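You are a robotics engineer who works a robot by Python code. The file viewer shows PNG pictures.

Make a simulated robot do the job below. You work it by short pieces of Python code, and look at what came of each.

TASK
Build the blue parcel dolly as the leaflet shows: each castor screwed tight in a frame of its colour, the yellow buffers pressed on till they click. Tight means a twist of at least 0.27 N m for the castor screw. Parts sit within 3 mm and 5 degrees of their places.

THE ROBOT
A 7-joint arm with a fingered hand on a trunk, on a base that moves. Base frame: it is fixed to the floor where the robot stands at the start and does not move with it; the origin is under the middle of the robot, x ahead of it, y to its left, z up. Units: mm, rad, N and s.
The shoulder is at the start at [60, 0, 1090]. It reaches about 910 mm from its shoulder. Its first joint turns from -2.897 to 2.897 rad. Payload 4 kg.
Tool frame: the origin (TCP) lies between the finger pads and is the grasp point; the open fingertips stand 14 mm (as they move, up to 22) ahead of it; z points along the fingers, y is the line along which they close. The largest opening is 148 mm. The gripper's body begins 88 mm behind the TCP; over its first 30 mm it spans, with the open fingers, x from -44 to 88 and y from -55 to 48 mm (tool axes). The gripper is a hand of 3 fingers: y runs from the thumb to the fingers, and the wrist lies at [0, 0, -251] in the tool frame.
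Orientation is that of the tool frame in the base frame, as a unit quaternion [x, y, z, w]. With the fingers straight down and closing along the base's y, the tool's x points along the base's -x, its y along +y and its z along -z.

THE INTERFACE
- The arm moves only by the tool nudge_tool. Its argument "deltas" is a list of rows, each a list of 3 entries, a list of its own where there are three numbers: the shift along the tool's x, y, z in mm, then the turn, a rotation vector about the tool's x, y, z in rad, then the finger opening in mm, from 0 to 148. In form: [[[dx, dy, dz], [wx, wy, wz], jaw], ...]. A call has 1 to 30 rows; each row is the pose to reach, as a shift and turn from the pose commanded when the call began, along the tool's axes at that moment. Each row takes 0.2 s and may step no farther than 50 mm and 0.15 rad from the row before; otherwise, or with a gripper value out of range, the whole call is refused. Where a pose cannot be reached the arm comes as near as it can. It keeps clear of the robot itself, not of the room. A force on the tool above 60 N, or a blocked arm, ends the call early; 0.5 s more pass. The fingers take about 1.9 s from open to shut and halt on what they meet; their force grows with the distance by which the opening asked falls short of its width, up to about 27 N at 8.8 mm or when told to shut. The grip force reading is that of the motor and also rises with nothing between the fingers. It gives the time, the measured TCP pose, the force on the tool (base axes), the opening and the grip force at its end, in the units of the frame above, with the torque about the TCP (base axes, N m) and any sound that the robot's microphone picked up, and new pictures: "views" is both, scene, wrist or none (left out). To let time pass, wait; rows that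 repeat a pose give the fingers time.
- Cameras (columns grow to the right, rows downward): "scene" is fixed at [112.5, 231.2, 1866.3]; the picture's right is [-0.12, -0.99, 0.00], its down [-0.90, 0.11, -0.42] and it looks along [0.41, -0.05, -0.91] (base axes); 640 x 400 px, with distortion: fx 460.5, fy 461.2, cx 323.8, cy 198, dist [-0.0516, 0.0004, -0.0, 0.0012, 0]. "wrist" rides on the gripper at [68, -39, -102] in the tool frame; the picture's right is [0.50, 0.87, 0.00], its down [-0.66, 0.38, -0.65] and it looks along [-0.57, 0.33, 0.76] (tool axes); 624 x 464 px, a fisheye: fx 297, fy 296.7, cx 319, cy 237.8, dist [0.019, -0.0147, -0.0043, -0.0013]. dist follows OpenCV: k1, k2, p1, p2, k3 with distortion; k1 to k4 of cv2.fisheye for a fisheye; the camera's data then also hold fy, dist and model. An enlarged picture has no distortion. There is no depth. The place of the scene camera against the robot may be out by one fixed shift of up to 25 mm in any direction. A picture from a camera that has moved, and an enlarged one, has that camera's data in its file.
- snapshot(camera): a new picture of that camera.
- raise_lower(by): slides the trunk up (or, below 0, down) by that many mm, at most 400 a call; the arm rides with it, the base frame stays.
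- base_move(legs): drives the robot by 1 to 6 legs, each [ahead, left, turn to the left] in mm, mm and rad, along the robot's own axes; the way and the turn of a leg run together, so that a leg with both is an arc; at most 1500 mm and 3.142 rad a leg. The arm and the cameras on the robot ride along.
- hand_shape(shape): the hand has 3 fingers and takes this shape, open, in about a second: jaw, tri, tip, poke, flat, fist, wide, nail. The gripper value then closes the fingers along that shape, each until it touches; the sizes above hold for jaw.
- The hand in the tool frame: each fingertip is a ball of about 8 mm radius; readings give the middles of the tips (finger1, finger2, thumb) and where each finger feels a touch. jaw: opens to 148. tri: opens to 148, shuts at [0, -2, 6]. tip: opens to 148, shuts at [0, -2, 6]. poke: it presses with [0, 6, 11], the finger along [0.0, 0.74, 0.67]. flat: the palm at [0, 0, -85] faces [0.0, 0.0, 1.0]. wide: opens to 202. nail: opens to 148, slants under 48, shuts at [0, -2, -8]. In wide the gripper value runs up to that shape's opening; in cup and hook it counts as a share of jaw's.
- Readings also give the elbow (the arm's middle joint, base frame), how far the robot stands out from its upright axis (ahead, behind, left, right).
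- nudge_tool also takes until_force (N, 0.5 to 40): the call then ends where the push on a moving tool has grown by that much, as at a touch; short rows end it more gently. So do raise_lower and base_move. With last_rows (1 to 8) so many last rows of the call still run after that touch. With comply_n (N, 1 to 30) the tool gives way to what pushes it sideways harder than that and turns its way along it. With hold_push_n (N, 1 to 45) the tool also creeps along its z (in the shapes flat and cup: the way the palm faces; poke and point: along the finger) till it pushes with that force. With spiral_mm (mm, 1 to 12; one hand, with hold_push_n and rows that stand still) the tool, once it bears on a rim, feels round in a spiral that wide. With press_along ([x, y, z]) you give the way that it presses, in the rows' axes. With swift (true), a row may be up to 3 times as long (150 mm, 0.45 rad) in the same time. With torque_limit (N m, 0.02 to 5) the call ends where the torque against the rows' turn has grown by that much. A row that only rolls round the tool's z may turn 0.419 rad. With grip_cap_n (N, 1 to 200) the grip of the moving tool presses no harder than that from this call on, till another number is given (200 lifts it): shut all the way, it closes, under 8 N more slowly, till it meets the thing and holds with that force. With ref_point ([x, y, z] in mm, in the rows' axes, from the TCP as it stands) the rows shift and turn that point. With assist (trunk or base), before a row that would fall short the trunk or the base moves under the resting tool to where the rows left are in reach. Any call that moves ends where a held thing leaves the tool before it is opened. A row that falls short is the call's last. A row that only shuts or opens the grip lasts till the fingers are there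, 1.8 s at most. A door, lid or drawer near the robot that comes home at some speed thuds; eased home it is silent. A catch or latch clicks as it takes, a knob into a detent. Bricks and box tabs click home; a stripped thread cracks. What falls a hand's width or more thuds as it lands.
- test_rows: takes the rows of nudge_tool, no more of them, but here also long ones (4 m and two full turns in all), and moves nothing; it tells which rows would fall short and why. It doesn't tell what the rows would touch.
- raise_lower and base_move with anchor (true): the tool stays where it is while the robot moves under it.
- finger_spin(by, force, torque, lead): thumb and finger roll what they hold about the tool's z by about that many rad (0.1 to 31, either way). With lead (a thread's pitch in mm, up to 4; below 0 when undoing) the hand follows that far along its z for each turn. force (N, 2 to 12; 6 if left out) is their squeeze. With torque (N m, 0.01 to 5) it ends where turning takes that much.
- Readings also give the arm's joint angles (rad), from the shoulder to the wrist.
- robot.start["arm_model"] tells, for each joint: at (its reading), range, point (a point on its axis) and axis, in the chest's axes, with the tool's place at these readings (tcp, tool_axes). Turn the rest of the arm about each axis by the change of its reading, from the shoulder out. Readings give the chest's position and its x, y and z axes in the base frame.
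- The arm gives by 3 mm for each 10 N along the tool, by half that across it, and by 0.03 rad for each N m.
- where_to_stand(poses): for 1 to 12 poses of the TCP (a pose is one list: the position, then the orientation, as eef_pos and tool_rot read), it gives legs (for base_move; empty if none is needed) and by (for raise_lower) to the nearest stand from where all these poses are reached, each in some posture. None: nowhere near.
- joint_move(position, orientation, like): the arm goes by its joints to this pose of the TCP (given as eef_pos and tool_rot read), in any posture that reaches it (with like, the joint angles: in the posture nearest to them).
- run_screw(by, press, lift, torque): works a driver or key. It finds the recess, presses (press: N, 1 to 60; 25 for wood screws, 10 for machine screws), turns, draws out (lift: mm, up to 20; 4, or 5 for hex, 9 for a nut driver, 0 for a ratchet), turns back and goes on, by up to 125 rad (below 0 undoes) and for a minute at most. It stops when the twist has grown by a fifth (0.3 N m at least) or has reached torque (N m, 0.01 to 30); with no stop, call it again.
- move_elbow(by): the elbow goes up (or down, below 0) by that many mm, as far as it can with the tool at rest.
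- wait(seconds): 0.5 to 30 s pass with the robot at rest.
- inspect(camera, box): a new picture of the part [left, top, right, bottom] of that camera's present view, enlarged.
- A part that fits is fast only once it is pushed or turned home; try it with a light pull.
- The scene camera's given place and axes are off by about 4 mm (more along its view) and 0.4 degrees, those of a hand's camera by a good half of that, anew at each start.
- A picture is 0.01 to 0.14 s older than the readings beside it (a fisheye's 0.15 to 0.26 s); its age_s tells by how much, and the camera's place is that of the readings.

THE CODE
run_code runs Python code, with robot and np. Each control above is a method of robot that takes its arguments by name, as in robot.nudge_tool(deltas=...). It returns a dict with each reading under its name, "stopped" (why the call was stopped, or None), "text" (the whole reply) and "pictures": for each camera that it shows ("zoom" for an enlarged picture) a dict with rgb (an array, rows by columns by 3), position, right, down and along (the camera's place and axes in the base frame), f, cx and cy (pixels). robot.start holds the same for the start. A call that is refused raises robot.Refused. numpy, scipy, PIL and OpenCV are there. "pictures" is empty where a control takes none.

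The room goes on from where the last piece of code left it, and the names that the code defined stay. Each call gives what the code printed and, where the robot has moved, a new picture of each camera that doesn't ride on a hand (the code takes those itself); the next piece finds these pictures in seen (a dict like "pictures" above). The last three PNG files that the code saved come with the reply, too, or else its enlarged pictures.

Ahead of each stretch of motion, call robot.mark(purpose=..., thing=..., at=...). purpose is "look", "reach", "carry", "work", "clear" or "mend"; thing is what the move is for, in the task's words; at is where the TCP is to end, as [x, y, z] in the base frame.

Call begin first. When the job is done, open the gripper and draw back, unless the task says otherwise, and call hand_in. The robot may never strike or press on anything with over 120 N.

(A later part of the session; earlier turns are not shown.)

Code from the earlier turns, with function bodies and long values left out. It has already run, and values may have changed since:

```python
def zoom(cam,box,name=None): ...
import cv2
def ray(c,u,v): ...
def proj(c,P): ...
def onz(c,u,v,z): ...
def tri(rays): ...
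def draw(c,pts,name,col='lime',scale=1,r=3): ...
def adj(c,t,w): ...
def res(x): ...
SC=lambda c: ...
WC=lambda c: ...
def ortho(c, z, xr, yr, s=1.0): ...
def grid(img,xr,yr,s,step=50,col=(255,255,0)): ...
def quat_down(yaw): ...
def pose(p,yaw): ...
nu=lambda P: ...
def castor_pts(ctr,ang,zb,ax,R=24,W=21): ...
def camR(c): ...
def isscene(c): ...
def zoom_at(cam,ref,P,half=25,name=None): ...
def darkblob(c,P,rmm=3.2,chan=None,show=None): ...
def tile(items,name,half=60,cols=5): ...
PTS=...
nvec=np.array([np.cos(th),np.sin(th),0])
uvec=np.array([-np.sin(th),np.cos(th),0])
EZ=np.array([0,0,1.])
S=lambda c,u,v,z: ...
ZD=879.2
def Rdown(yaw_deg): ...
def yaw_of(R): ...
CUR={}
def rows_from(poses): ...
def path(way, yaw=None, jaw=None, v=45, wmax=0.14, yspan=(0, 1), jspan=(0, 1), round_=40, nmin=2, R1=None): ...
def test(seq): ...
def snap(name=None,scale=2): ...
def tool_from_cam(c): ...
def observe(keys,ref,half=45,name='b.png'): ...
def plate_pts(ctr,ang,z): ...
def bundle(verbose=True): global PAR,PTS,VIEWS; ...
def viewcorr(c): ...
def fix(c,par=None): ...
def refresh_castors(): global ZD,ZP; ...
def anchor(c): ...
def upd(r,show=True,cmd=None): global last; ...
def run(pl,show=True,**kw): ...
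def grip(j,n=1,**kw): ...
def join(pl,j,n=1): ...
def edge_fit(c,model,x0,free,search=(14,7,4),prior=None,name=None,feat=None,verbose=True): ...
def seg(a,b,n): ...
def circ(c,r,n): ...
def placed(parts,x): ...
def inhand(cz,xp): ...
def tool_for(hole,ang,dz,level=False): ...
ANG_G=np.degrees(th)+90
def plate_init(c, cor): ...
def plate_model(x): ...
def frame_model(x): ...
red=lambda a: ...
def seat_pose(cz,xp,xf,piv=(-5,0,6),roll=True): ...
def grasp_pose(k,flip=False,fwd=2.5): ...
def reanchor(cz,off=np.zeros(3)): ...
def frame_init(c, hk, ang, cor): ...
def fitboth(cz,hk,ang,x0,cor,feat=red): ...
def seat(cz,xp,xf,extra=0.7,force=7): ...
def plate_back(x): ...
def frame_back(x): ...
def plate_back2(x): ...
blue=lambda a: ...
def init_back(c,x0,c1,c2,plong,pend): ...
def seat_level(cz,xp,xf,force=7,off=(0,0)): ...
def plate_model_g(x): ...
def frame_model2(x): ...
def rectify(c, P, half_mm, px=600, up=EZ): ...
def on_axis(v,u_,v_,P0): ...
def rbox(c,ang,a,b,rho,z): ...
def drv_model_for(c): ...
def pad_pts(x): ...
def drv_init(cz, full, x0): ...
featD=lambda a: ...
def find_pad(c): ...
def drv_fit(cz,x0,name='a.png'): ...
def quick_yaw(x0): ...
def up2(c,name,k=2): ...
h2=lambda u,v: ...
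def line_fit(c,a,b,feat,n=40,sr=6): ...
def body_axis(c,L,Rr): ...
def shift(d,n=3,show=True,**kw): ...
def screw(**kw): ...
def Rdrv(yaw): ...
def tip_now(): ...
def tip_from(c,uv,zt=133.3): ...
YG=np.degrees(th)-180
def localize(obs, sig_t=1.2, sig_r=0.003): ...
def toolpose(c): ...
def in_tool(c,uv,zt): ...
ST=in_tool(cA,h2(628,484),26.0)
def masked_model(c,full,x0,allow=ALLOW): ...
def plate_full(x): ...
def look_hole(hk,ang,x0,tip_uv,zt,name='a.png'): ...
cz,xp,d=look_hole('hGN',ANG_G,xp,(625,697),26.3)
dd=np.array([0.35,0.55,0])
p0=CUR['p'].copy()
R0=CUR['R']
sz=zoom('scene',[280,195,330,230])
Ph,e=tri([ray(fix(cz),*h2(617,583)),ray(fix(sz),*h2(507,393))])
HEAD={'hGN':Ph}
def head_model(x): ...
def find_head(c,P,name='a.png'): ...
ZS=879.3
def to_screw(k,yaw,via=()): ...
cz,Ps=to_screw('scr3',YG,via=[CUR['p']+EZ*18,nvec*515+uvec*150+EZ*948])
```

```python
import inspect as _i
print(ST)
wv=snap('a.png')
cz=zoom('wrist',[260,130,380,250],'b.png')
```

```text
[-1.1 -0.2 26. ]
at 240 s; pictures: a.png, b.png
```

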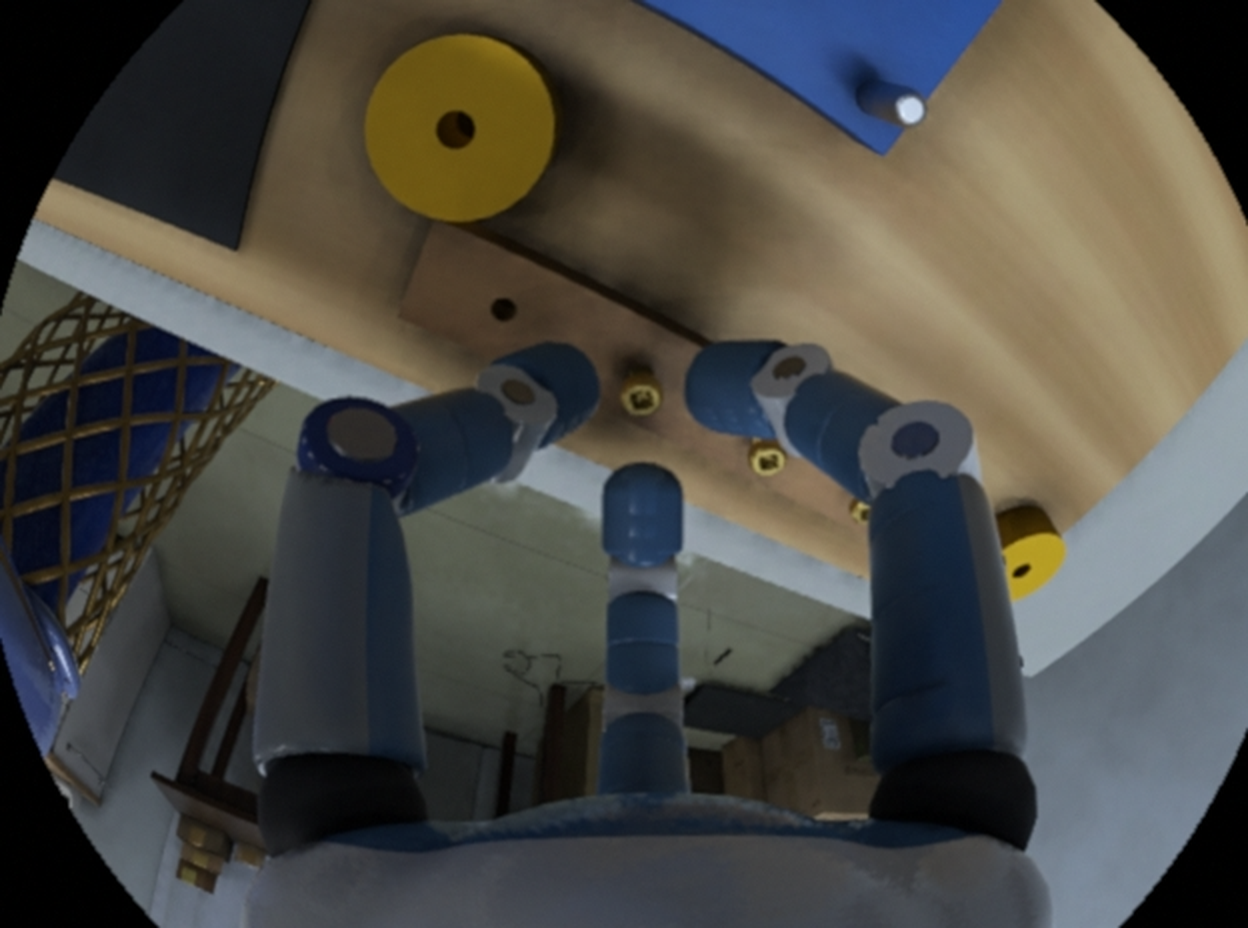

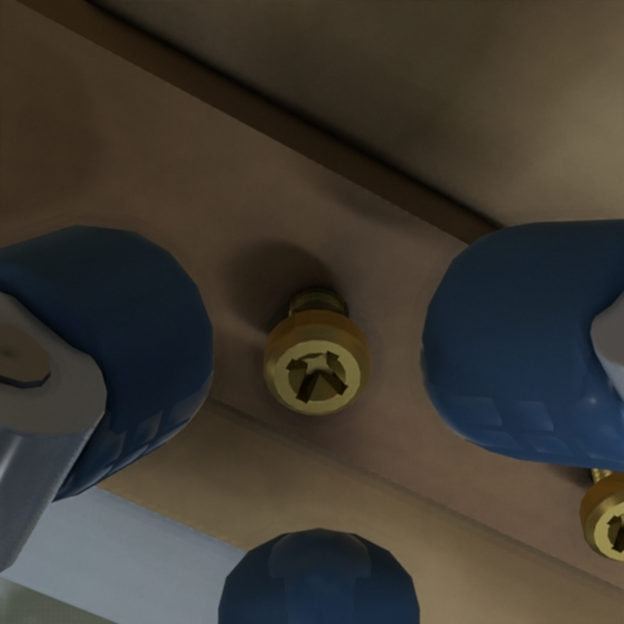

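```python
g=np.r_[CUR['p'][:2]+[0,-0.3],885.0]
pl=path([g],v=8)
r=run(pl,until_force=4)
r=grip(0,grip_cap_n=7)
cz=zoom('wrist',[260,130,380,250],'b.png')
```

```text
clock: 240.8
eef_pos: [411.9, 124.0, 884.4]
wrist_force: [0.0, 0.5, 0.4]
wrist_torque: [-0.02, -0.02, -0.01]
opening: 25.3
grasp_force: 0.1
fingertips: [[16.7, 8.6, 6.7], [-16.7, 9.2, 6.3], [0.2, -20.1, 5.7]]
joint angles: [0.426, 0.822, -0.572, 1.796, 0.648, 0.721, 0.063]
yaw meas -171.4 tilt [0.1  0.24] meas-cmd [-0.69  0.05 -0.6 ] stopped None
clock: 242.1
eef_pos: [411.9, 124.2, 884.4]
wrist_force: [1.1, -0.3, 0.1]
mean force: [-0.32, 0.13, 1.61]
wrist_torque: [0.02, -0.01, 0.02]
opening: 9.0
grasp_force: 6.8
fingertips: [[9.1, 4.7, 5.2], [-9.6, 5.8, 5.2], [0.7, -12.3, 5.8]]
touch: [[4.2, 1.6, 6.0], [-3.7, 1.9, 6.3], [0.1, -6.9, 7.2]]
joint angles: [0.426, 0.822, -0.572, 1.796, 0.648, 0.723, 0.063]
yaw meas -171.4 tilt [0.1  0.24] meas-cmd [-0.69  0.25 -0.6 ] stopped None
at 242 s; pictures: scene, b.png
```

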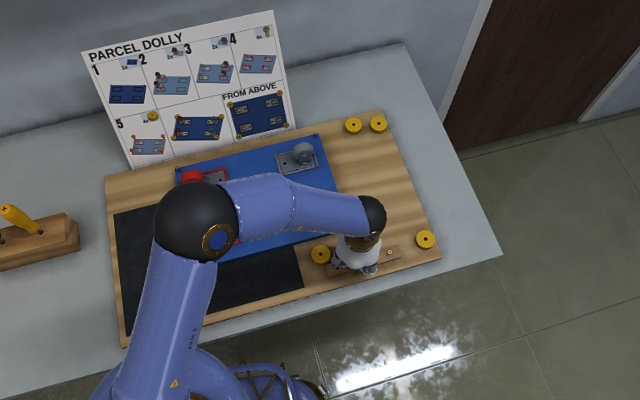

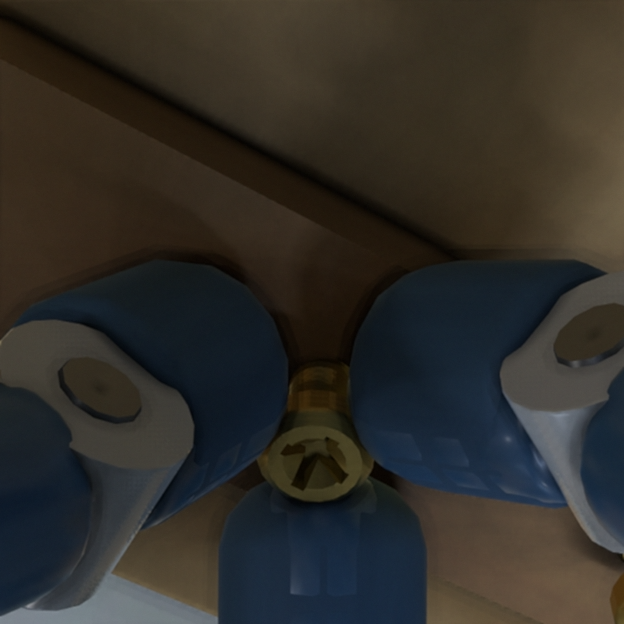

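```python
def carry_screw(hk,yaw,vias=(),zc=975):
    g=np.r_[PTS[hk][:2],ZD+10]-Rdown(yaw).apply(ST)
    robot.mark(purpose='carry',thing='castor screw',at=[float(a) for a in g-EZ*17])
    p0=CUR['p'].copy()
    r=run(path([p0+EZ*18],v=10),show=False)
    way=[np.r_[p0[:2],zc]]+list(vias)+[np.r_[g[:2],zc],g]
    pl=path(way,yaw=yaw,round_=45,v=40,yspan=(0.1,0.85))
    t=robot.test_rows(deltas=rows_from(pl[0][:30]))['text']
    assert t.startswith('every'),t
    return run(pl)
g=np.r_[PTS['hGF'][:2],ZD+10]-Rdown(YG).apply(ST)
p0=CUR['p'].copy()
pl=path([np.r_[p0[:2],975],np.r_[g[:2],975],g],yaw=YG,round_=45,v=40)
print(len(pl[0]),robot.test_rows(deltas=rows_from(pl[0][:30]))['text'])
print(np.array([q[0] for q in pl[0]]).round(1))
```

```text
13 every row is in reach
fingertips at the last pose, as now bent (base frame): [[683.0, 253.0, 910.0], [666.0, 249.0, 910.0], [672.0, 268.0, 909.0]]
[[412.6 124.  892.6]
 [412.6 124.  915.3]
 [415.7 125.5 951.5]
 [442.3 138.9 974. ]
 [477.4 156.6 975. ]
 [512.5 174.3 975. ]
 [547.6 192.  975. ]
 [582.7 209.7 975. ]
 [617.9 227.4 975. ]
 [652.7 244.9 972. ]
 [673.2 255.2 945.8]
 [674.3 255.8 923.2]
 [674.3 255.8 915.7]]
at 242 s; pictures: scene
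```

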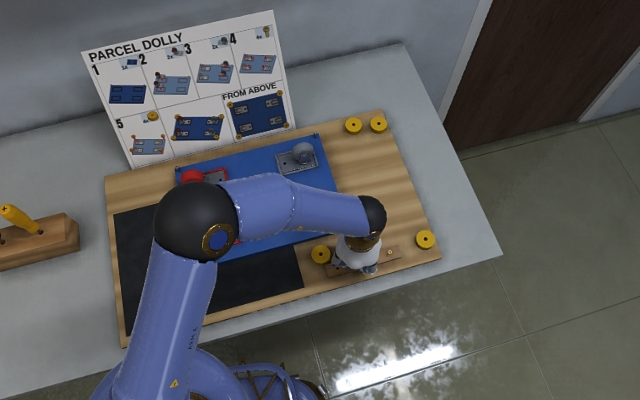

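```python
def carry_screw(hk,yaw,vias=(),zc=988):
    g=np.r_[PTS[hk][:2],ZD+10]-Rdown(yaw).apply(ST)
    p0=CUR['p'].copy(); R0=CUR['R']
    pre=[(p0+EZ*dz,R0,0) for dz in (3,9,18)]
    CUR['p']=p0+EZ*18
    way=[np.r_[p0[:2],zc]]+list(vias)+[np.r_[g[:2],zc],g]
    pl=path(way,yaw=yaw,round_=45,v=40,yspan=(0.1,0.85))
    CUR['p']=p0
    pl=(pre+pl[0],pl[1],pl[2])
    t=robot.test_rows(deltas=rows_from(pl[0][:30]))['text']
    assert t.startswith('every'),t
    robot.mark(purpose='carry',thing='castor screw',at=[float(a) for a in g-EZ*17])
    return run(pl)
r=carry_screw('hGF',YG)
cz=zoom('wrist',[260,130,380,250]); up2(cz,'b.png')
```

```text
clock: 245.9
eef_pos: [675.0, 258.1, 914.8]
wrist_force: [0.3, -0.2, -0.1]
wrist_torque: [0.0, -0.05, 0.01]
opening: 9.9
grasp_force: 6.7
fingertips: [[10.2, 5.3, 5.8], [-9.6, 4.5, 5.2], [0.3, -11.0, 4.6]]
touch: [[5.0, 2.8, 6.4], [-3.8, 2.5, 6.1], [-0.8, -5.8, 6.0]]
joint angles: [0.103, 1.121, -0.583, 1.021, 0.578, 1.147, 0.775]
yaw meas -171.4 tilt [-0.02  0.23] meas-cmd [ 0.72  2.31 -0.85] stopped None
at 246 s; pictures: scene, b.png
```

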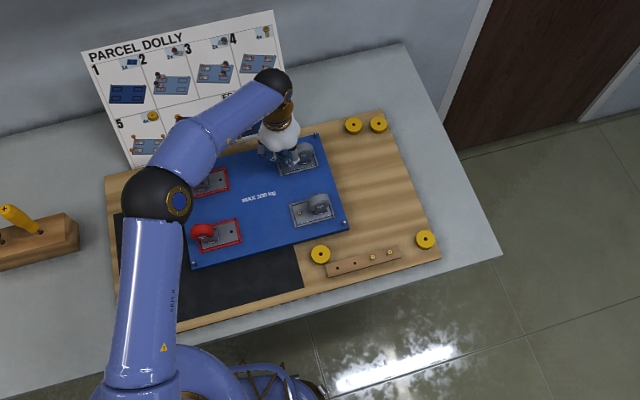

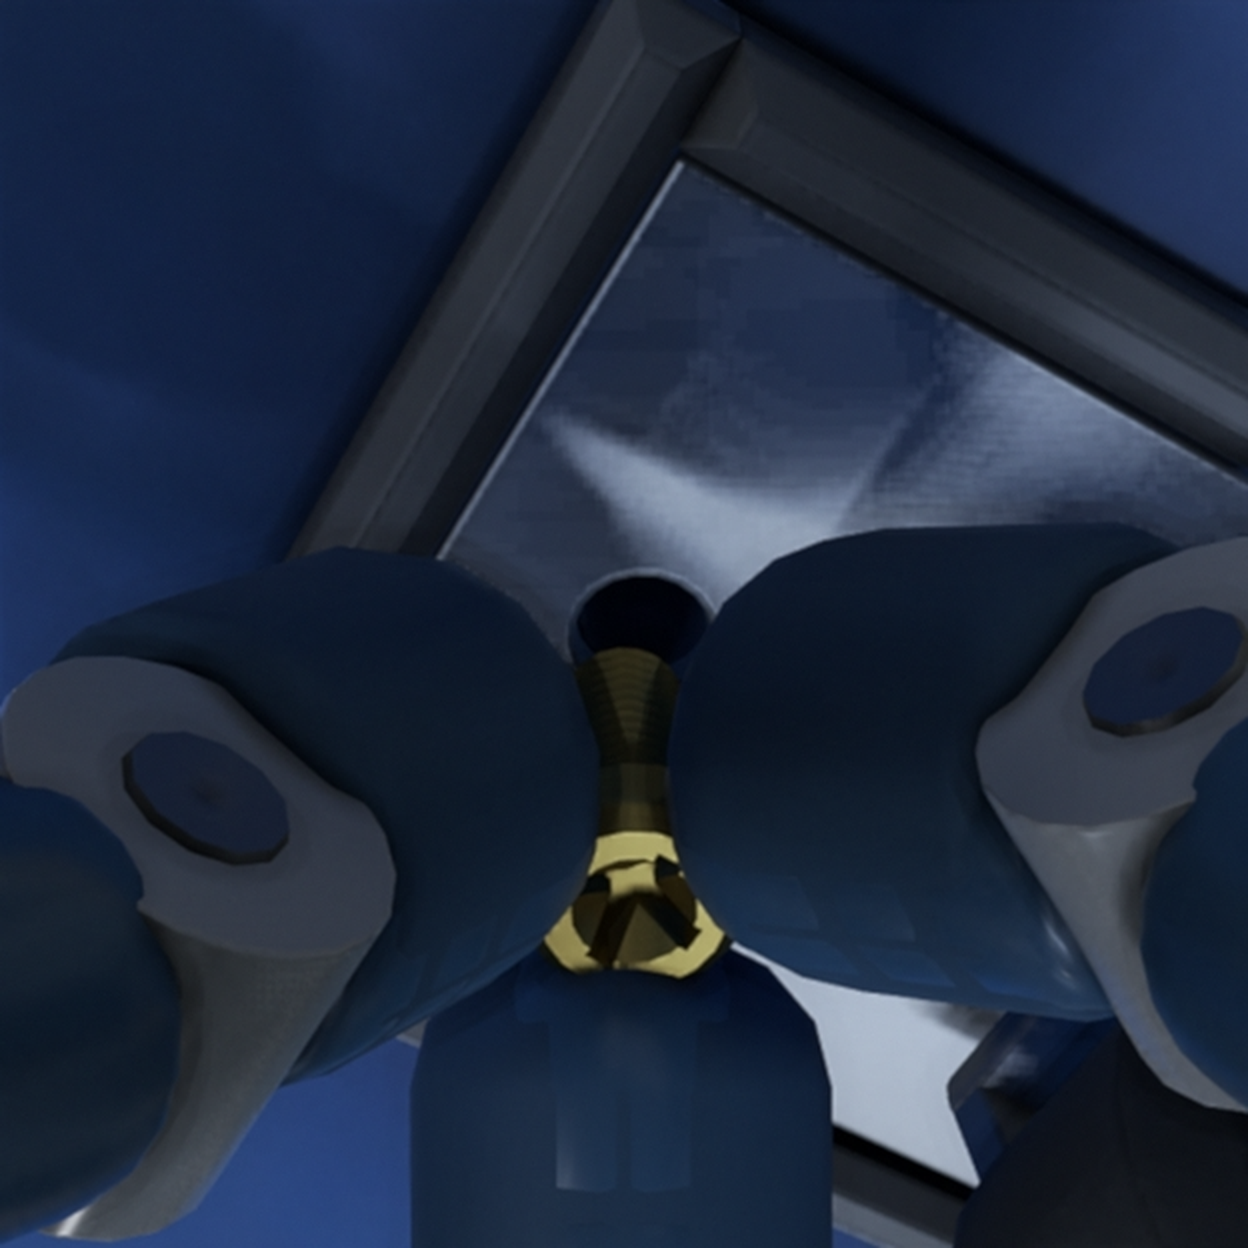

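```python
x0=[*PTS['hGF'][:2],882.5,ANG_G,0,0,23.83,11.8,3.86]
cz,x,dd=look_hole('hGF',ANG_G,x0,(626,696),26.3)
print(x, tool_from_cam(cz)[0], CUR['p'])
```

```text
fit n 91 of 92 med err px 0.25 [673.51 257.01 879.31  98.74   0.     0.    23.83  11.8    3.86]
hole-tip [-0.98 -1.73 -8.82]
[673.51 257.01 879.31  98.74   0.     0.    23.83  11.8    3.86] [675.72 258.64 914.43] [674.28 255.79 915.65]
at 246 s; pictures: a.png
```

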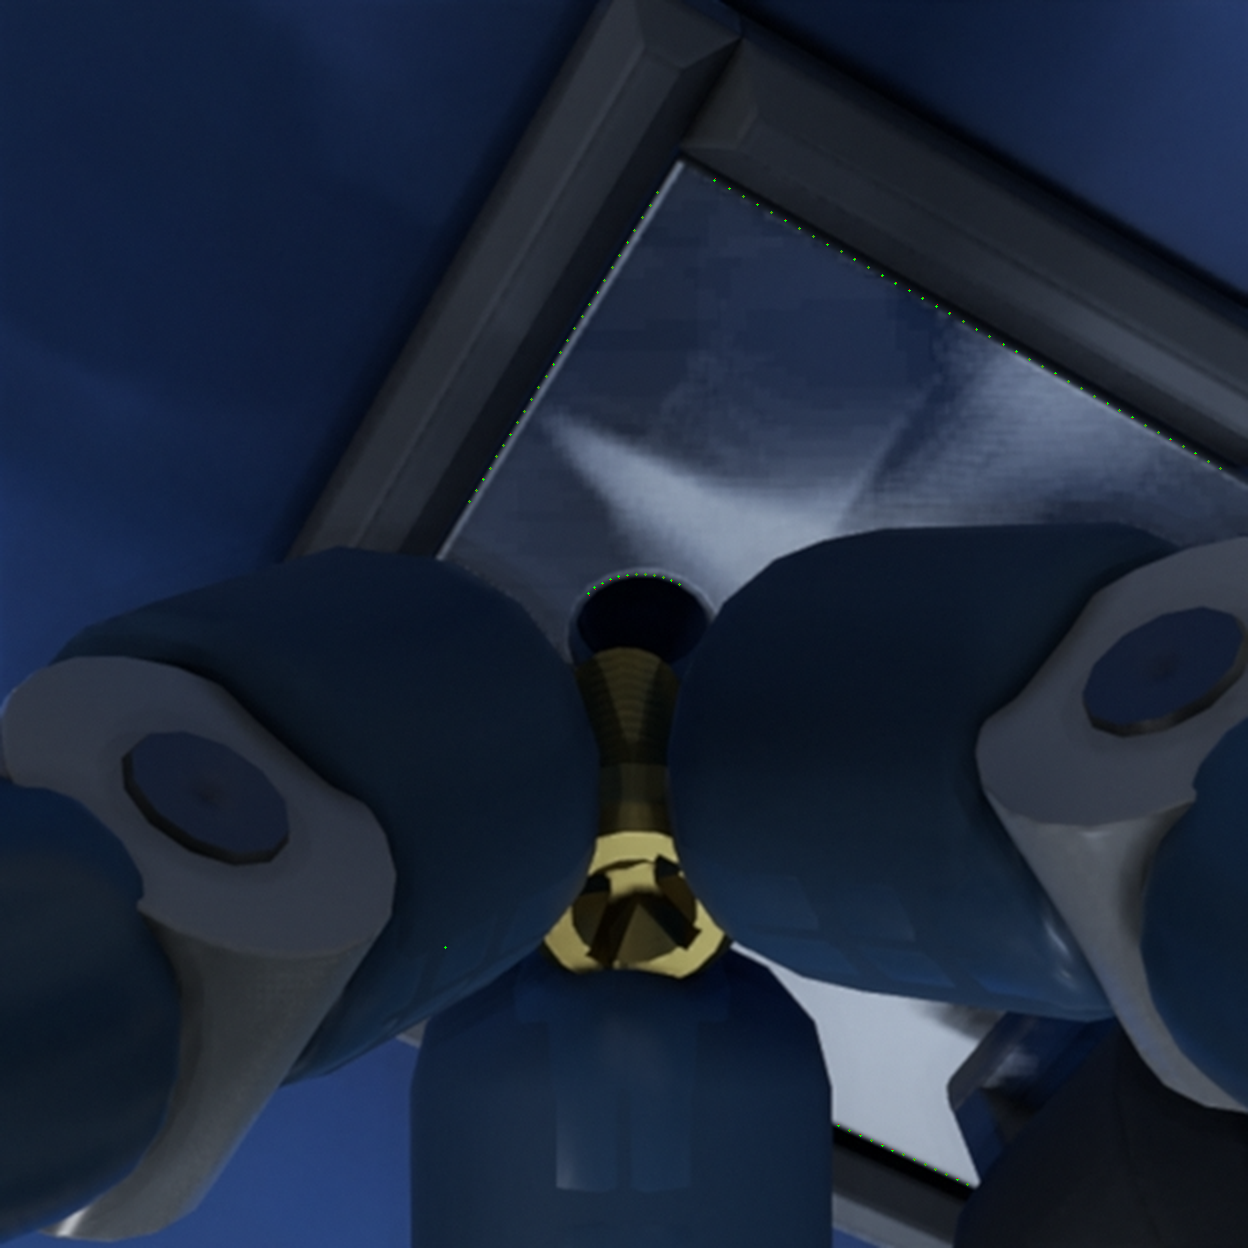

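```python
r=shift([-0.2,-0.6,-4.5],n=2)
cz,x,dd=look_hole('hGF',ANG_G,x0,(626,696),26.3)
print(x, tool_from_cam(cz)[0], CUR['p'])
```

```text
clock: 246.7
eef_pos: [674.4, 256.2, 910.0]
wrist_force: [0.2, -0.3, 0.7]
wrist_torque: [0.03, 0.03, -0.03]
opening: 9.9
grasp_force: 6.4
fingertips: [[9.5, 5.0, 5.6], [-9.6, 4.5, 5.2], [0.3, -11.0, 4.6]]
touch: [[4.4, 2.3, 6.1], [-4.4, 2.1, 5.0], [-0.3, -6.4, 6.4]]
joint angles: [0.106, 1.127, -0.579, 1.021, 0.579, 1.138, 0.773]
yaw meas -171.4 tilt [0.1  0.24] meas-cmd [ 0.32  1.01 -1.15] stopped None
fit n 91 of 91 med err px 0.26 [672.9  256.69 882.92  98.58   0.     0.    23.83  11.8    3.86]
hole-tip [-0.71 -0.41 -2.06]
[672.9  256.69 882.92  98.58   0.     0.    23.83  11.8    3.86] [674.85 257.09 911.29] [674.08 255.19 911.15]
at 247 s; pictures: scene, a.png
```

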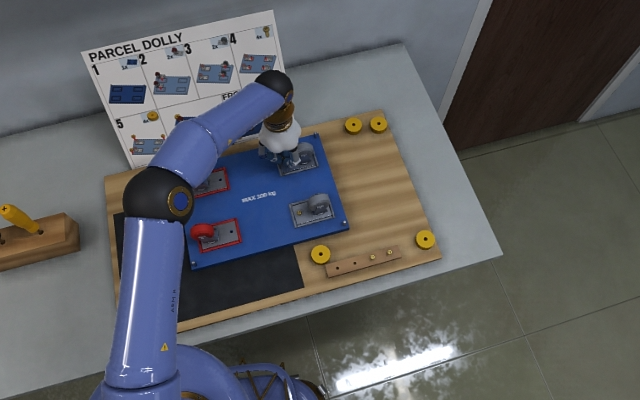

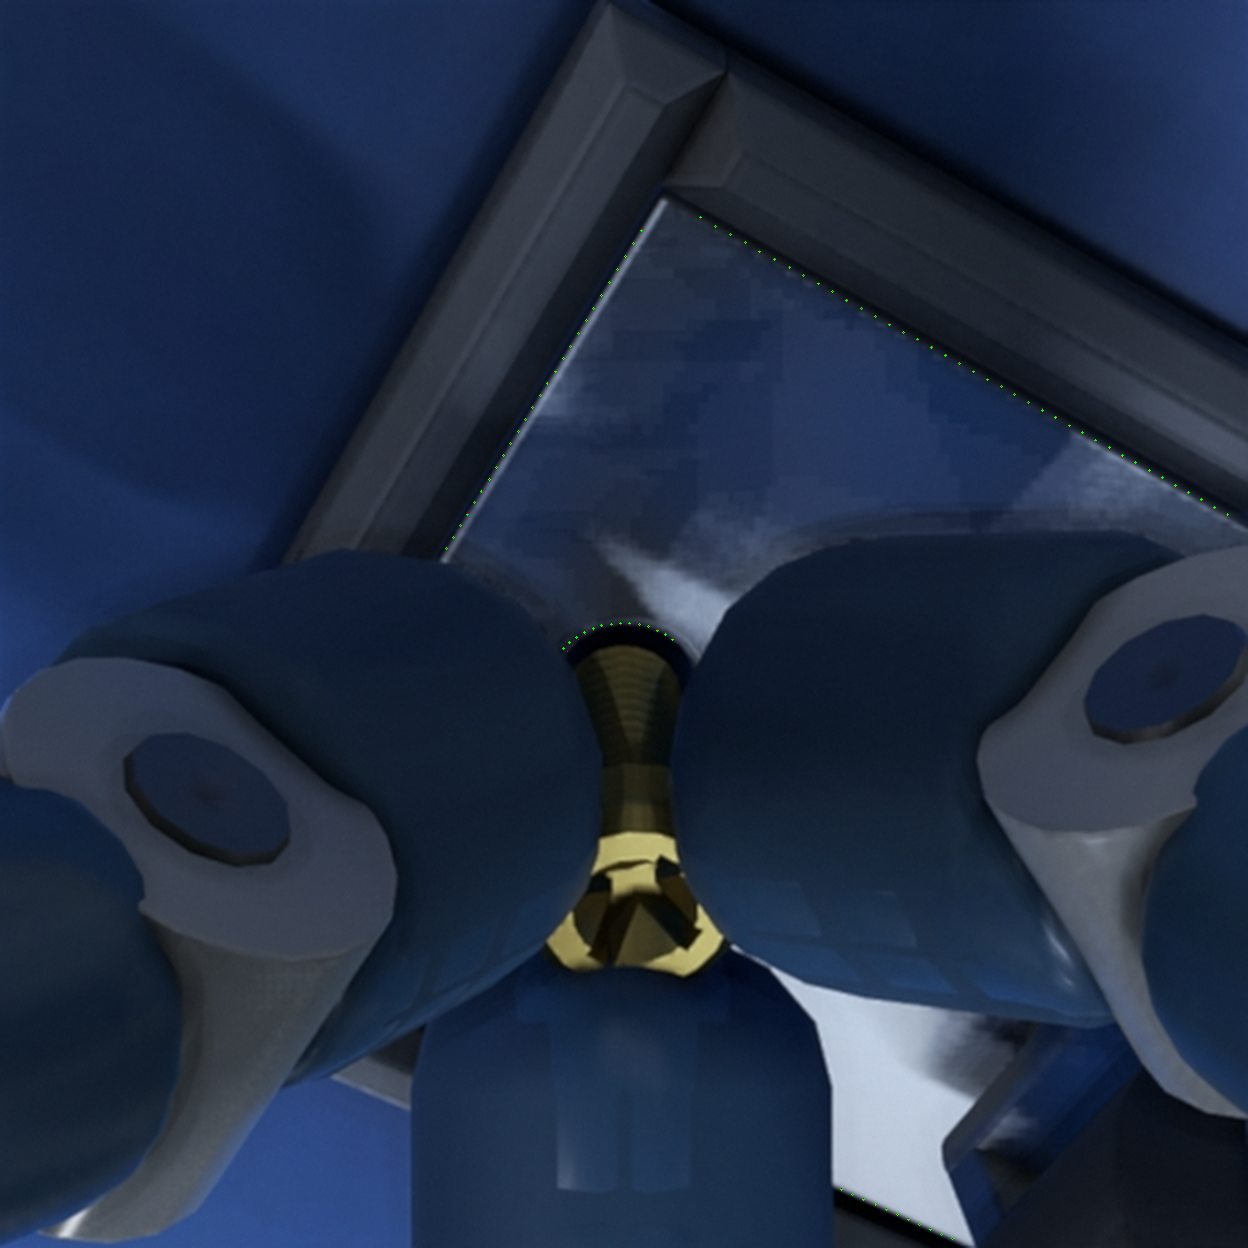

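```python
pl=path([np.r_[CUR['p'][:2]+[-0.4,-0.1],899.7]],v=4)
r=run(pl,until_force=2.5)
cz=zoom('wrist',[260,130,380,250]); up2(cz,'b.png')
```

```text
clock: 248.0
eef_pos: [673.1, 255.3, 900.5]
wrist_force: [-0.3, 0.3, 1.6]
wrist_torque: [-0.02, 0.0, -0.03]
opening: 10.9
grasp_force: 6.5
fingertips: [[10.1, 4.2, 4.2], [-9.0, 6.1, 4.7], [0.3, -11.0, 4.6]]
touch: [[5.2, 1.7, 5.7], [-5.4, 3.5, 6.8], [-0.3, -6.3, 4.6]]
joint angles: [0.11, 1.141, -0.574, 1.028, 0.583, 1.117, 0.766]
yaw meas -171.4 tilt [0.1  0.24] meas-cmd [-0.58  0.21  0.8 ] stopped None
at 248 s; pictures: scene, b.png
```

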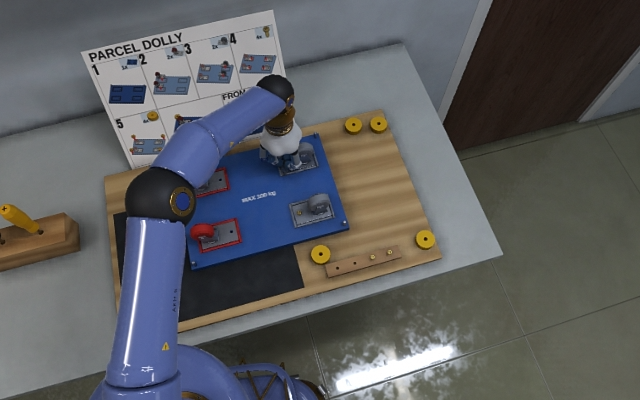

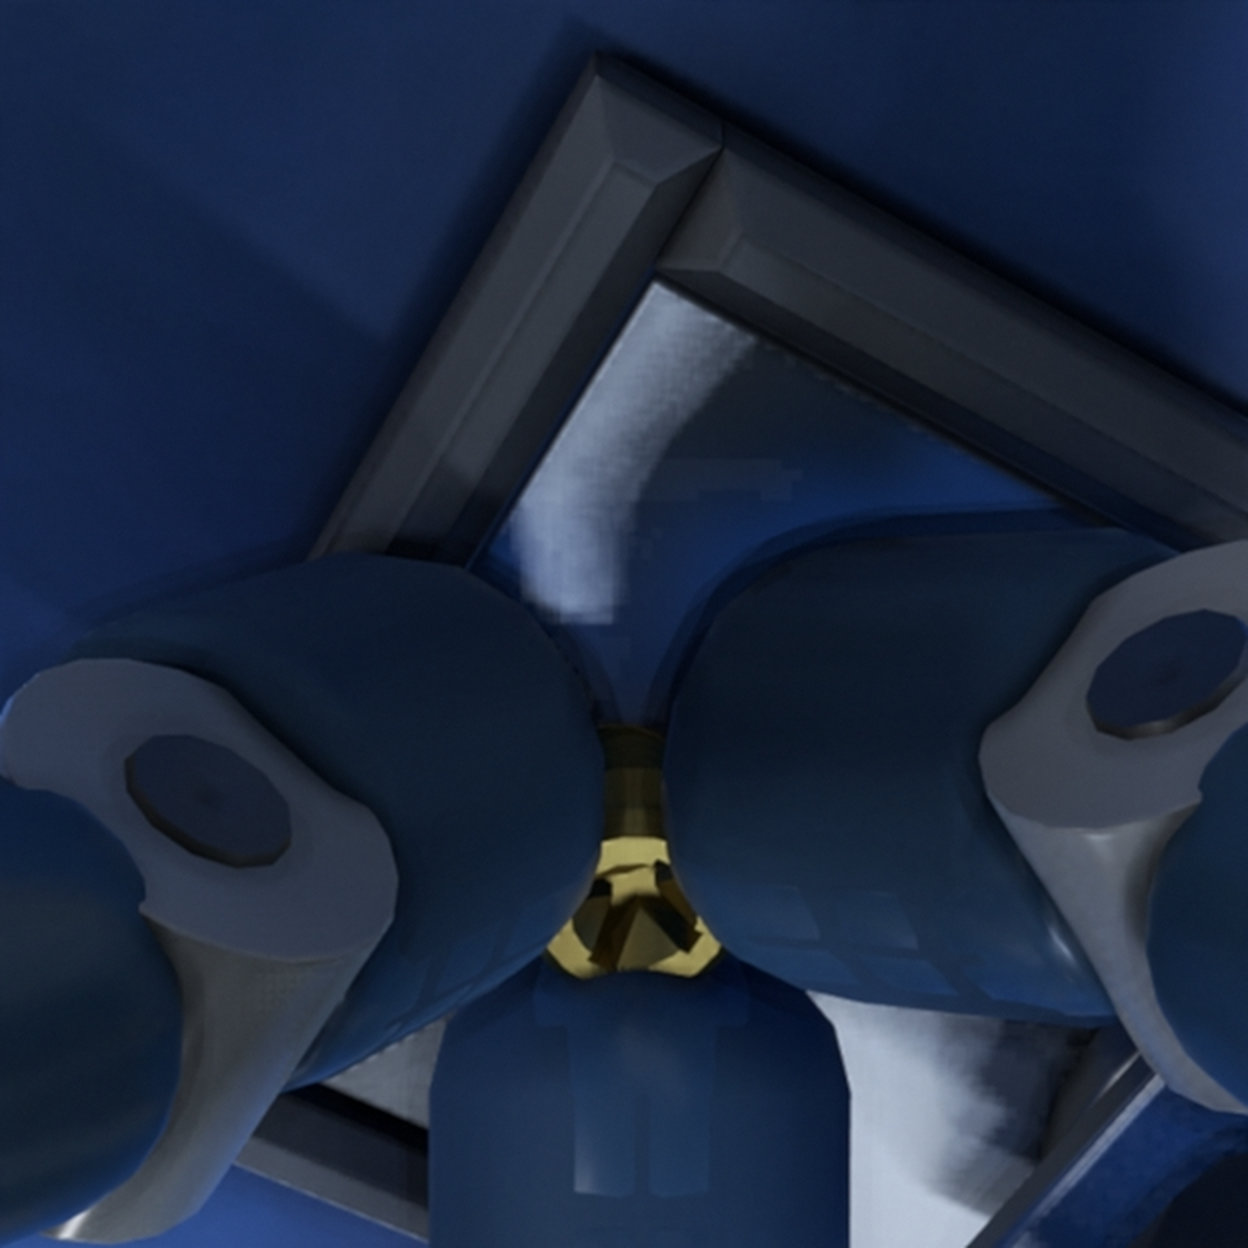

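```python
robot.mark(purpose='clear',thing='castor screw',at=[float(a) for a in CUR['p']+EZ*20])
r=grip(24,show=False)
r=run(path([CUR['p']+EZ*18],v=12))
cz=zoom('wrist',[260,130,380,250]); up2(cz,'b.png')
Ph=find_head(cz,np.r_[PTS['hGF'][:2],892.7]); print(Ph)
```

```text
clock: 250.2
eef_pos: [672.6, 256.1, 916.3]
wrist_force: [-0.3, 0.0, -0.4]
wrist_torque: [0.01, 0.0, 0.01]
opening: 25.0
grasp_force: 0.0
fingertips: [[17.3, 10.2, 6.2], [-18.2, 10.4, 6.1], [-0.8, -19.5, 6.7]]
joint angles: [0.106, 1.114, -0.579, 1.028, 0.572, 1.143, 0.771]
yaw meas -171.4 tilt [0.1  0.24] meas-cmd [-1.08  1.01 -1.4 ] stopped None
fit n 40 of 40 med err px 0.18 [670.52 254.51 892.7    0.     0.     0.     4.47]
[670.52 254.51 892.7 ]
at 250 s; pictures: scene, b.png, a.png
```

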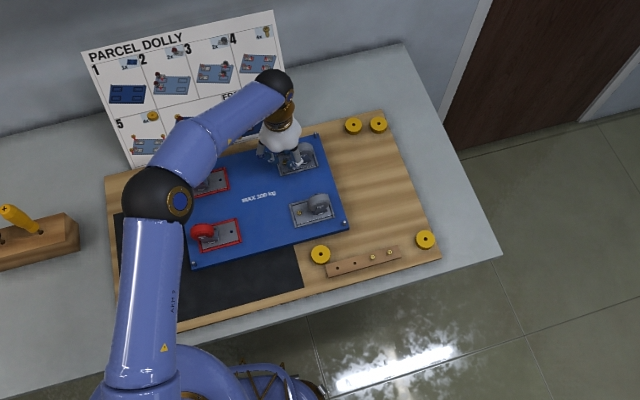

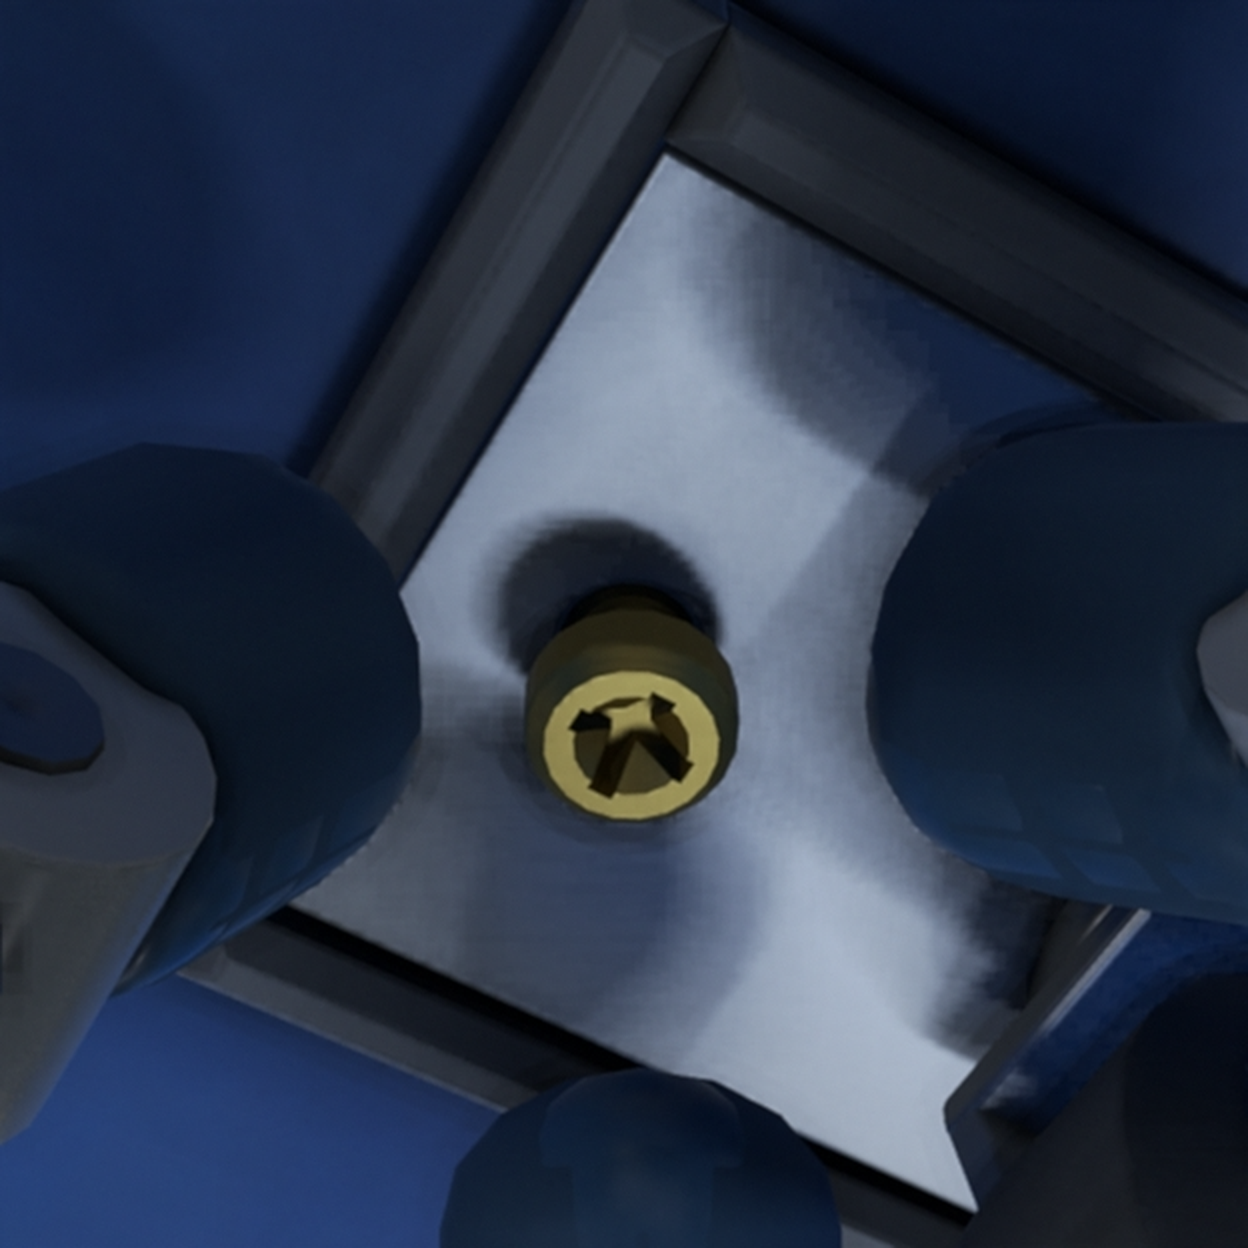

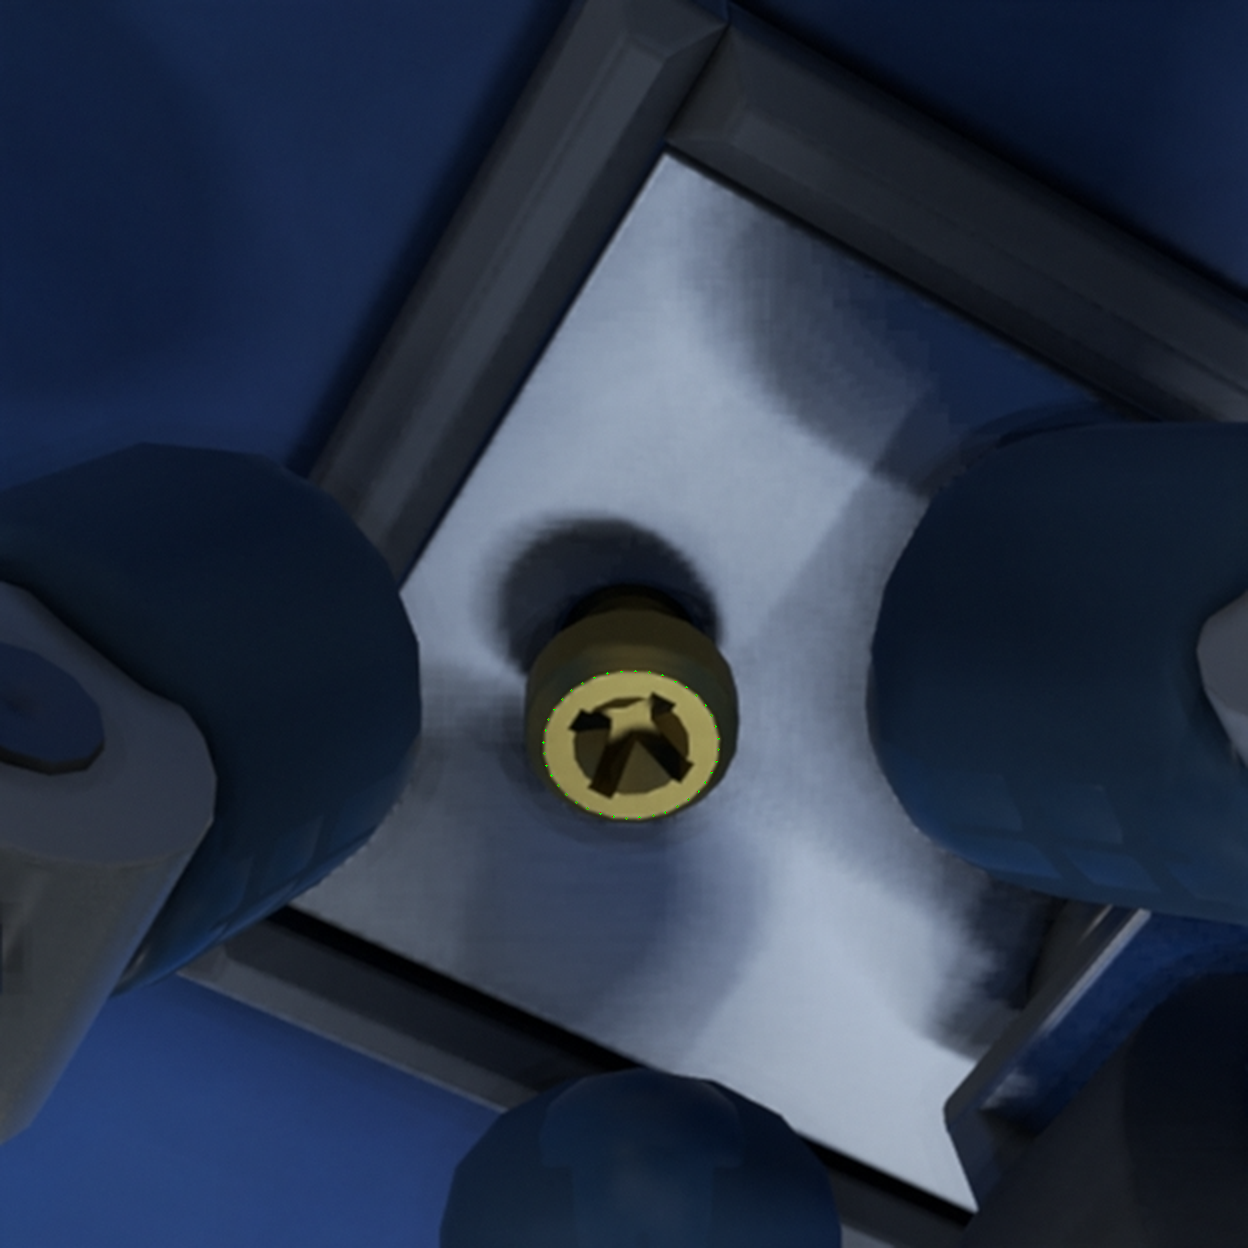

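```python
x0=[*PTS['hGF'][:2],882.5,ANG_G,0,0,23.83,11.8,3.86]
def plate_edges(x):
    w,e,r=x[6:9]
    return placed([seg((e,-w,0),(e,w,0),60),seg((e,w,0),(-40,w,0),60),seg((e,-w,0),(-40,-w,0),60)],x)
xp=edge_fit(cz,masked_model(cz,plate_edges,x0),x0,[0,1,2,3],search=(16,8,4,3),name='b.png',prior=[2,2,1.5,0.5,1,1,1,1,1])
xh=edge_fit(cz,head_model,[*Ph,0,0,0,4.33],[0,1,2],search=(5,3),prior=[5,5,10,1,1,1,.1])
print(xp[:3],xh[:3],xh[:3]-xp[:3])
czGF=cz
HEAD['hGF']=np.r_[PTS['hGF'][:2],893.5]
YR=YG-60
g=np.r_[PTS['scr2'][:2],885]
cz,Ps=to_screw('scr2',YR,via=[np.r_[CUR['p'][:2],980],np.r_[g[:2],980]])
```

```text
fit n 73 of 79 med err px 0.2 [673.37 255.73 884.67  99.01   0.     0.    23.83  11.8    3.86]
fit n 40 of 40 med err px 0.2 [672.59 256.2  896.76   0.     0.     0.     4.33]
[673.37 255.73 884.67] [672.59 256.2  896.76] [-0.78  0.48 12.09]
clock: 253.5
eef_pos: [417.8, 86.1, 901.9]
wrist_force: [-1.1, 0.4, -0.1]
wrist_torque: [-0.02, -0.01, 0.01]
opening: 25.3
grasp_force: 0.1
fingertips: [[17.3, 10.2, 6.2], [-18.2, 10.4, 6.1], [-0.8, -19.5, 6.7]]
joint angles: [0.361, 0.937, -0.787, 1.646, 0.808, 0.915, 0.995]
yaw meas 128.92 tilt [0.1  0.21] meas-cmd [-0.95  1.27 -0.1 ] stopped None
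fit n 40 of 40 med err px 0.24 [417.27  86.39 879.3    0.     0.     0.     4.35]
screw vs map [-1.49  1.56  1.3 ] hand [417.87  86.89 902.03] screw-hand [ -0.6   -0.5  -22.73]
at 253 s; pictures: scene, b.png, a.png
```

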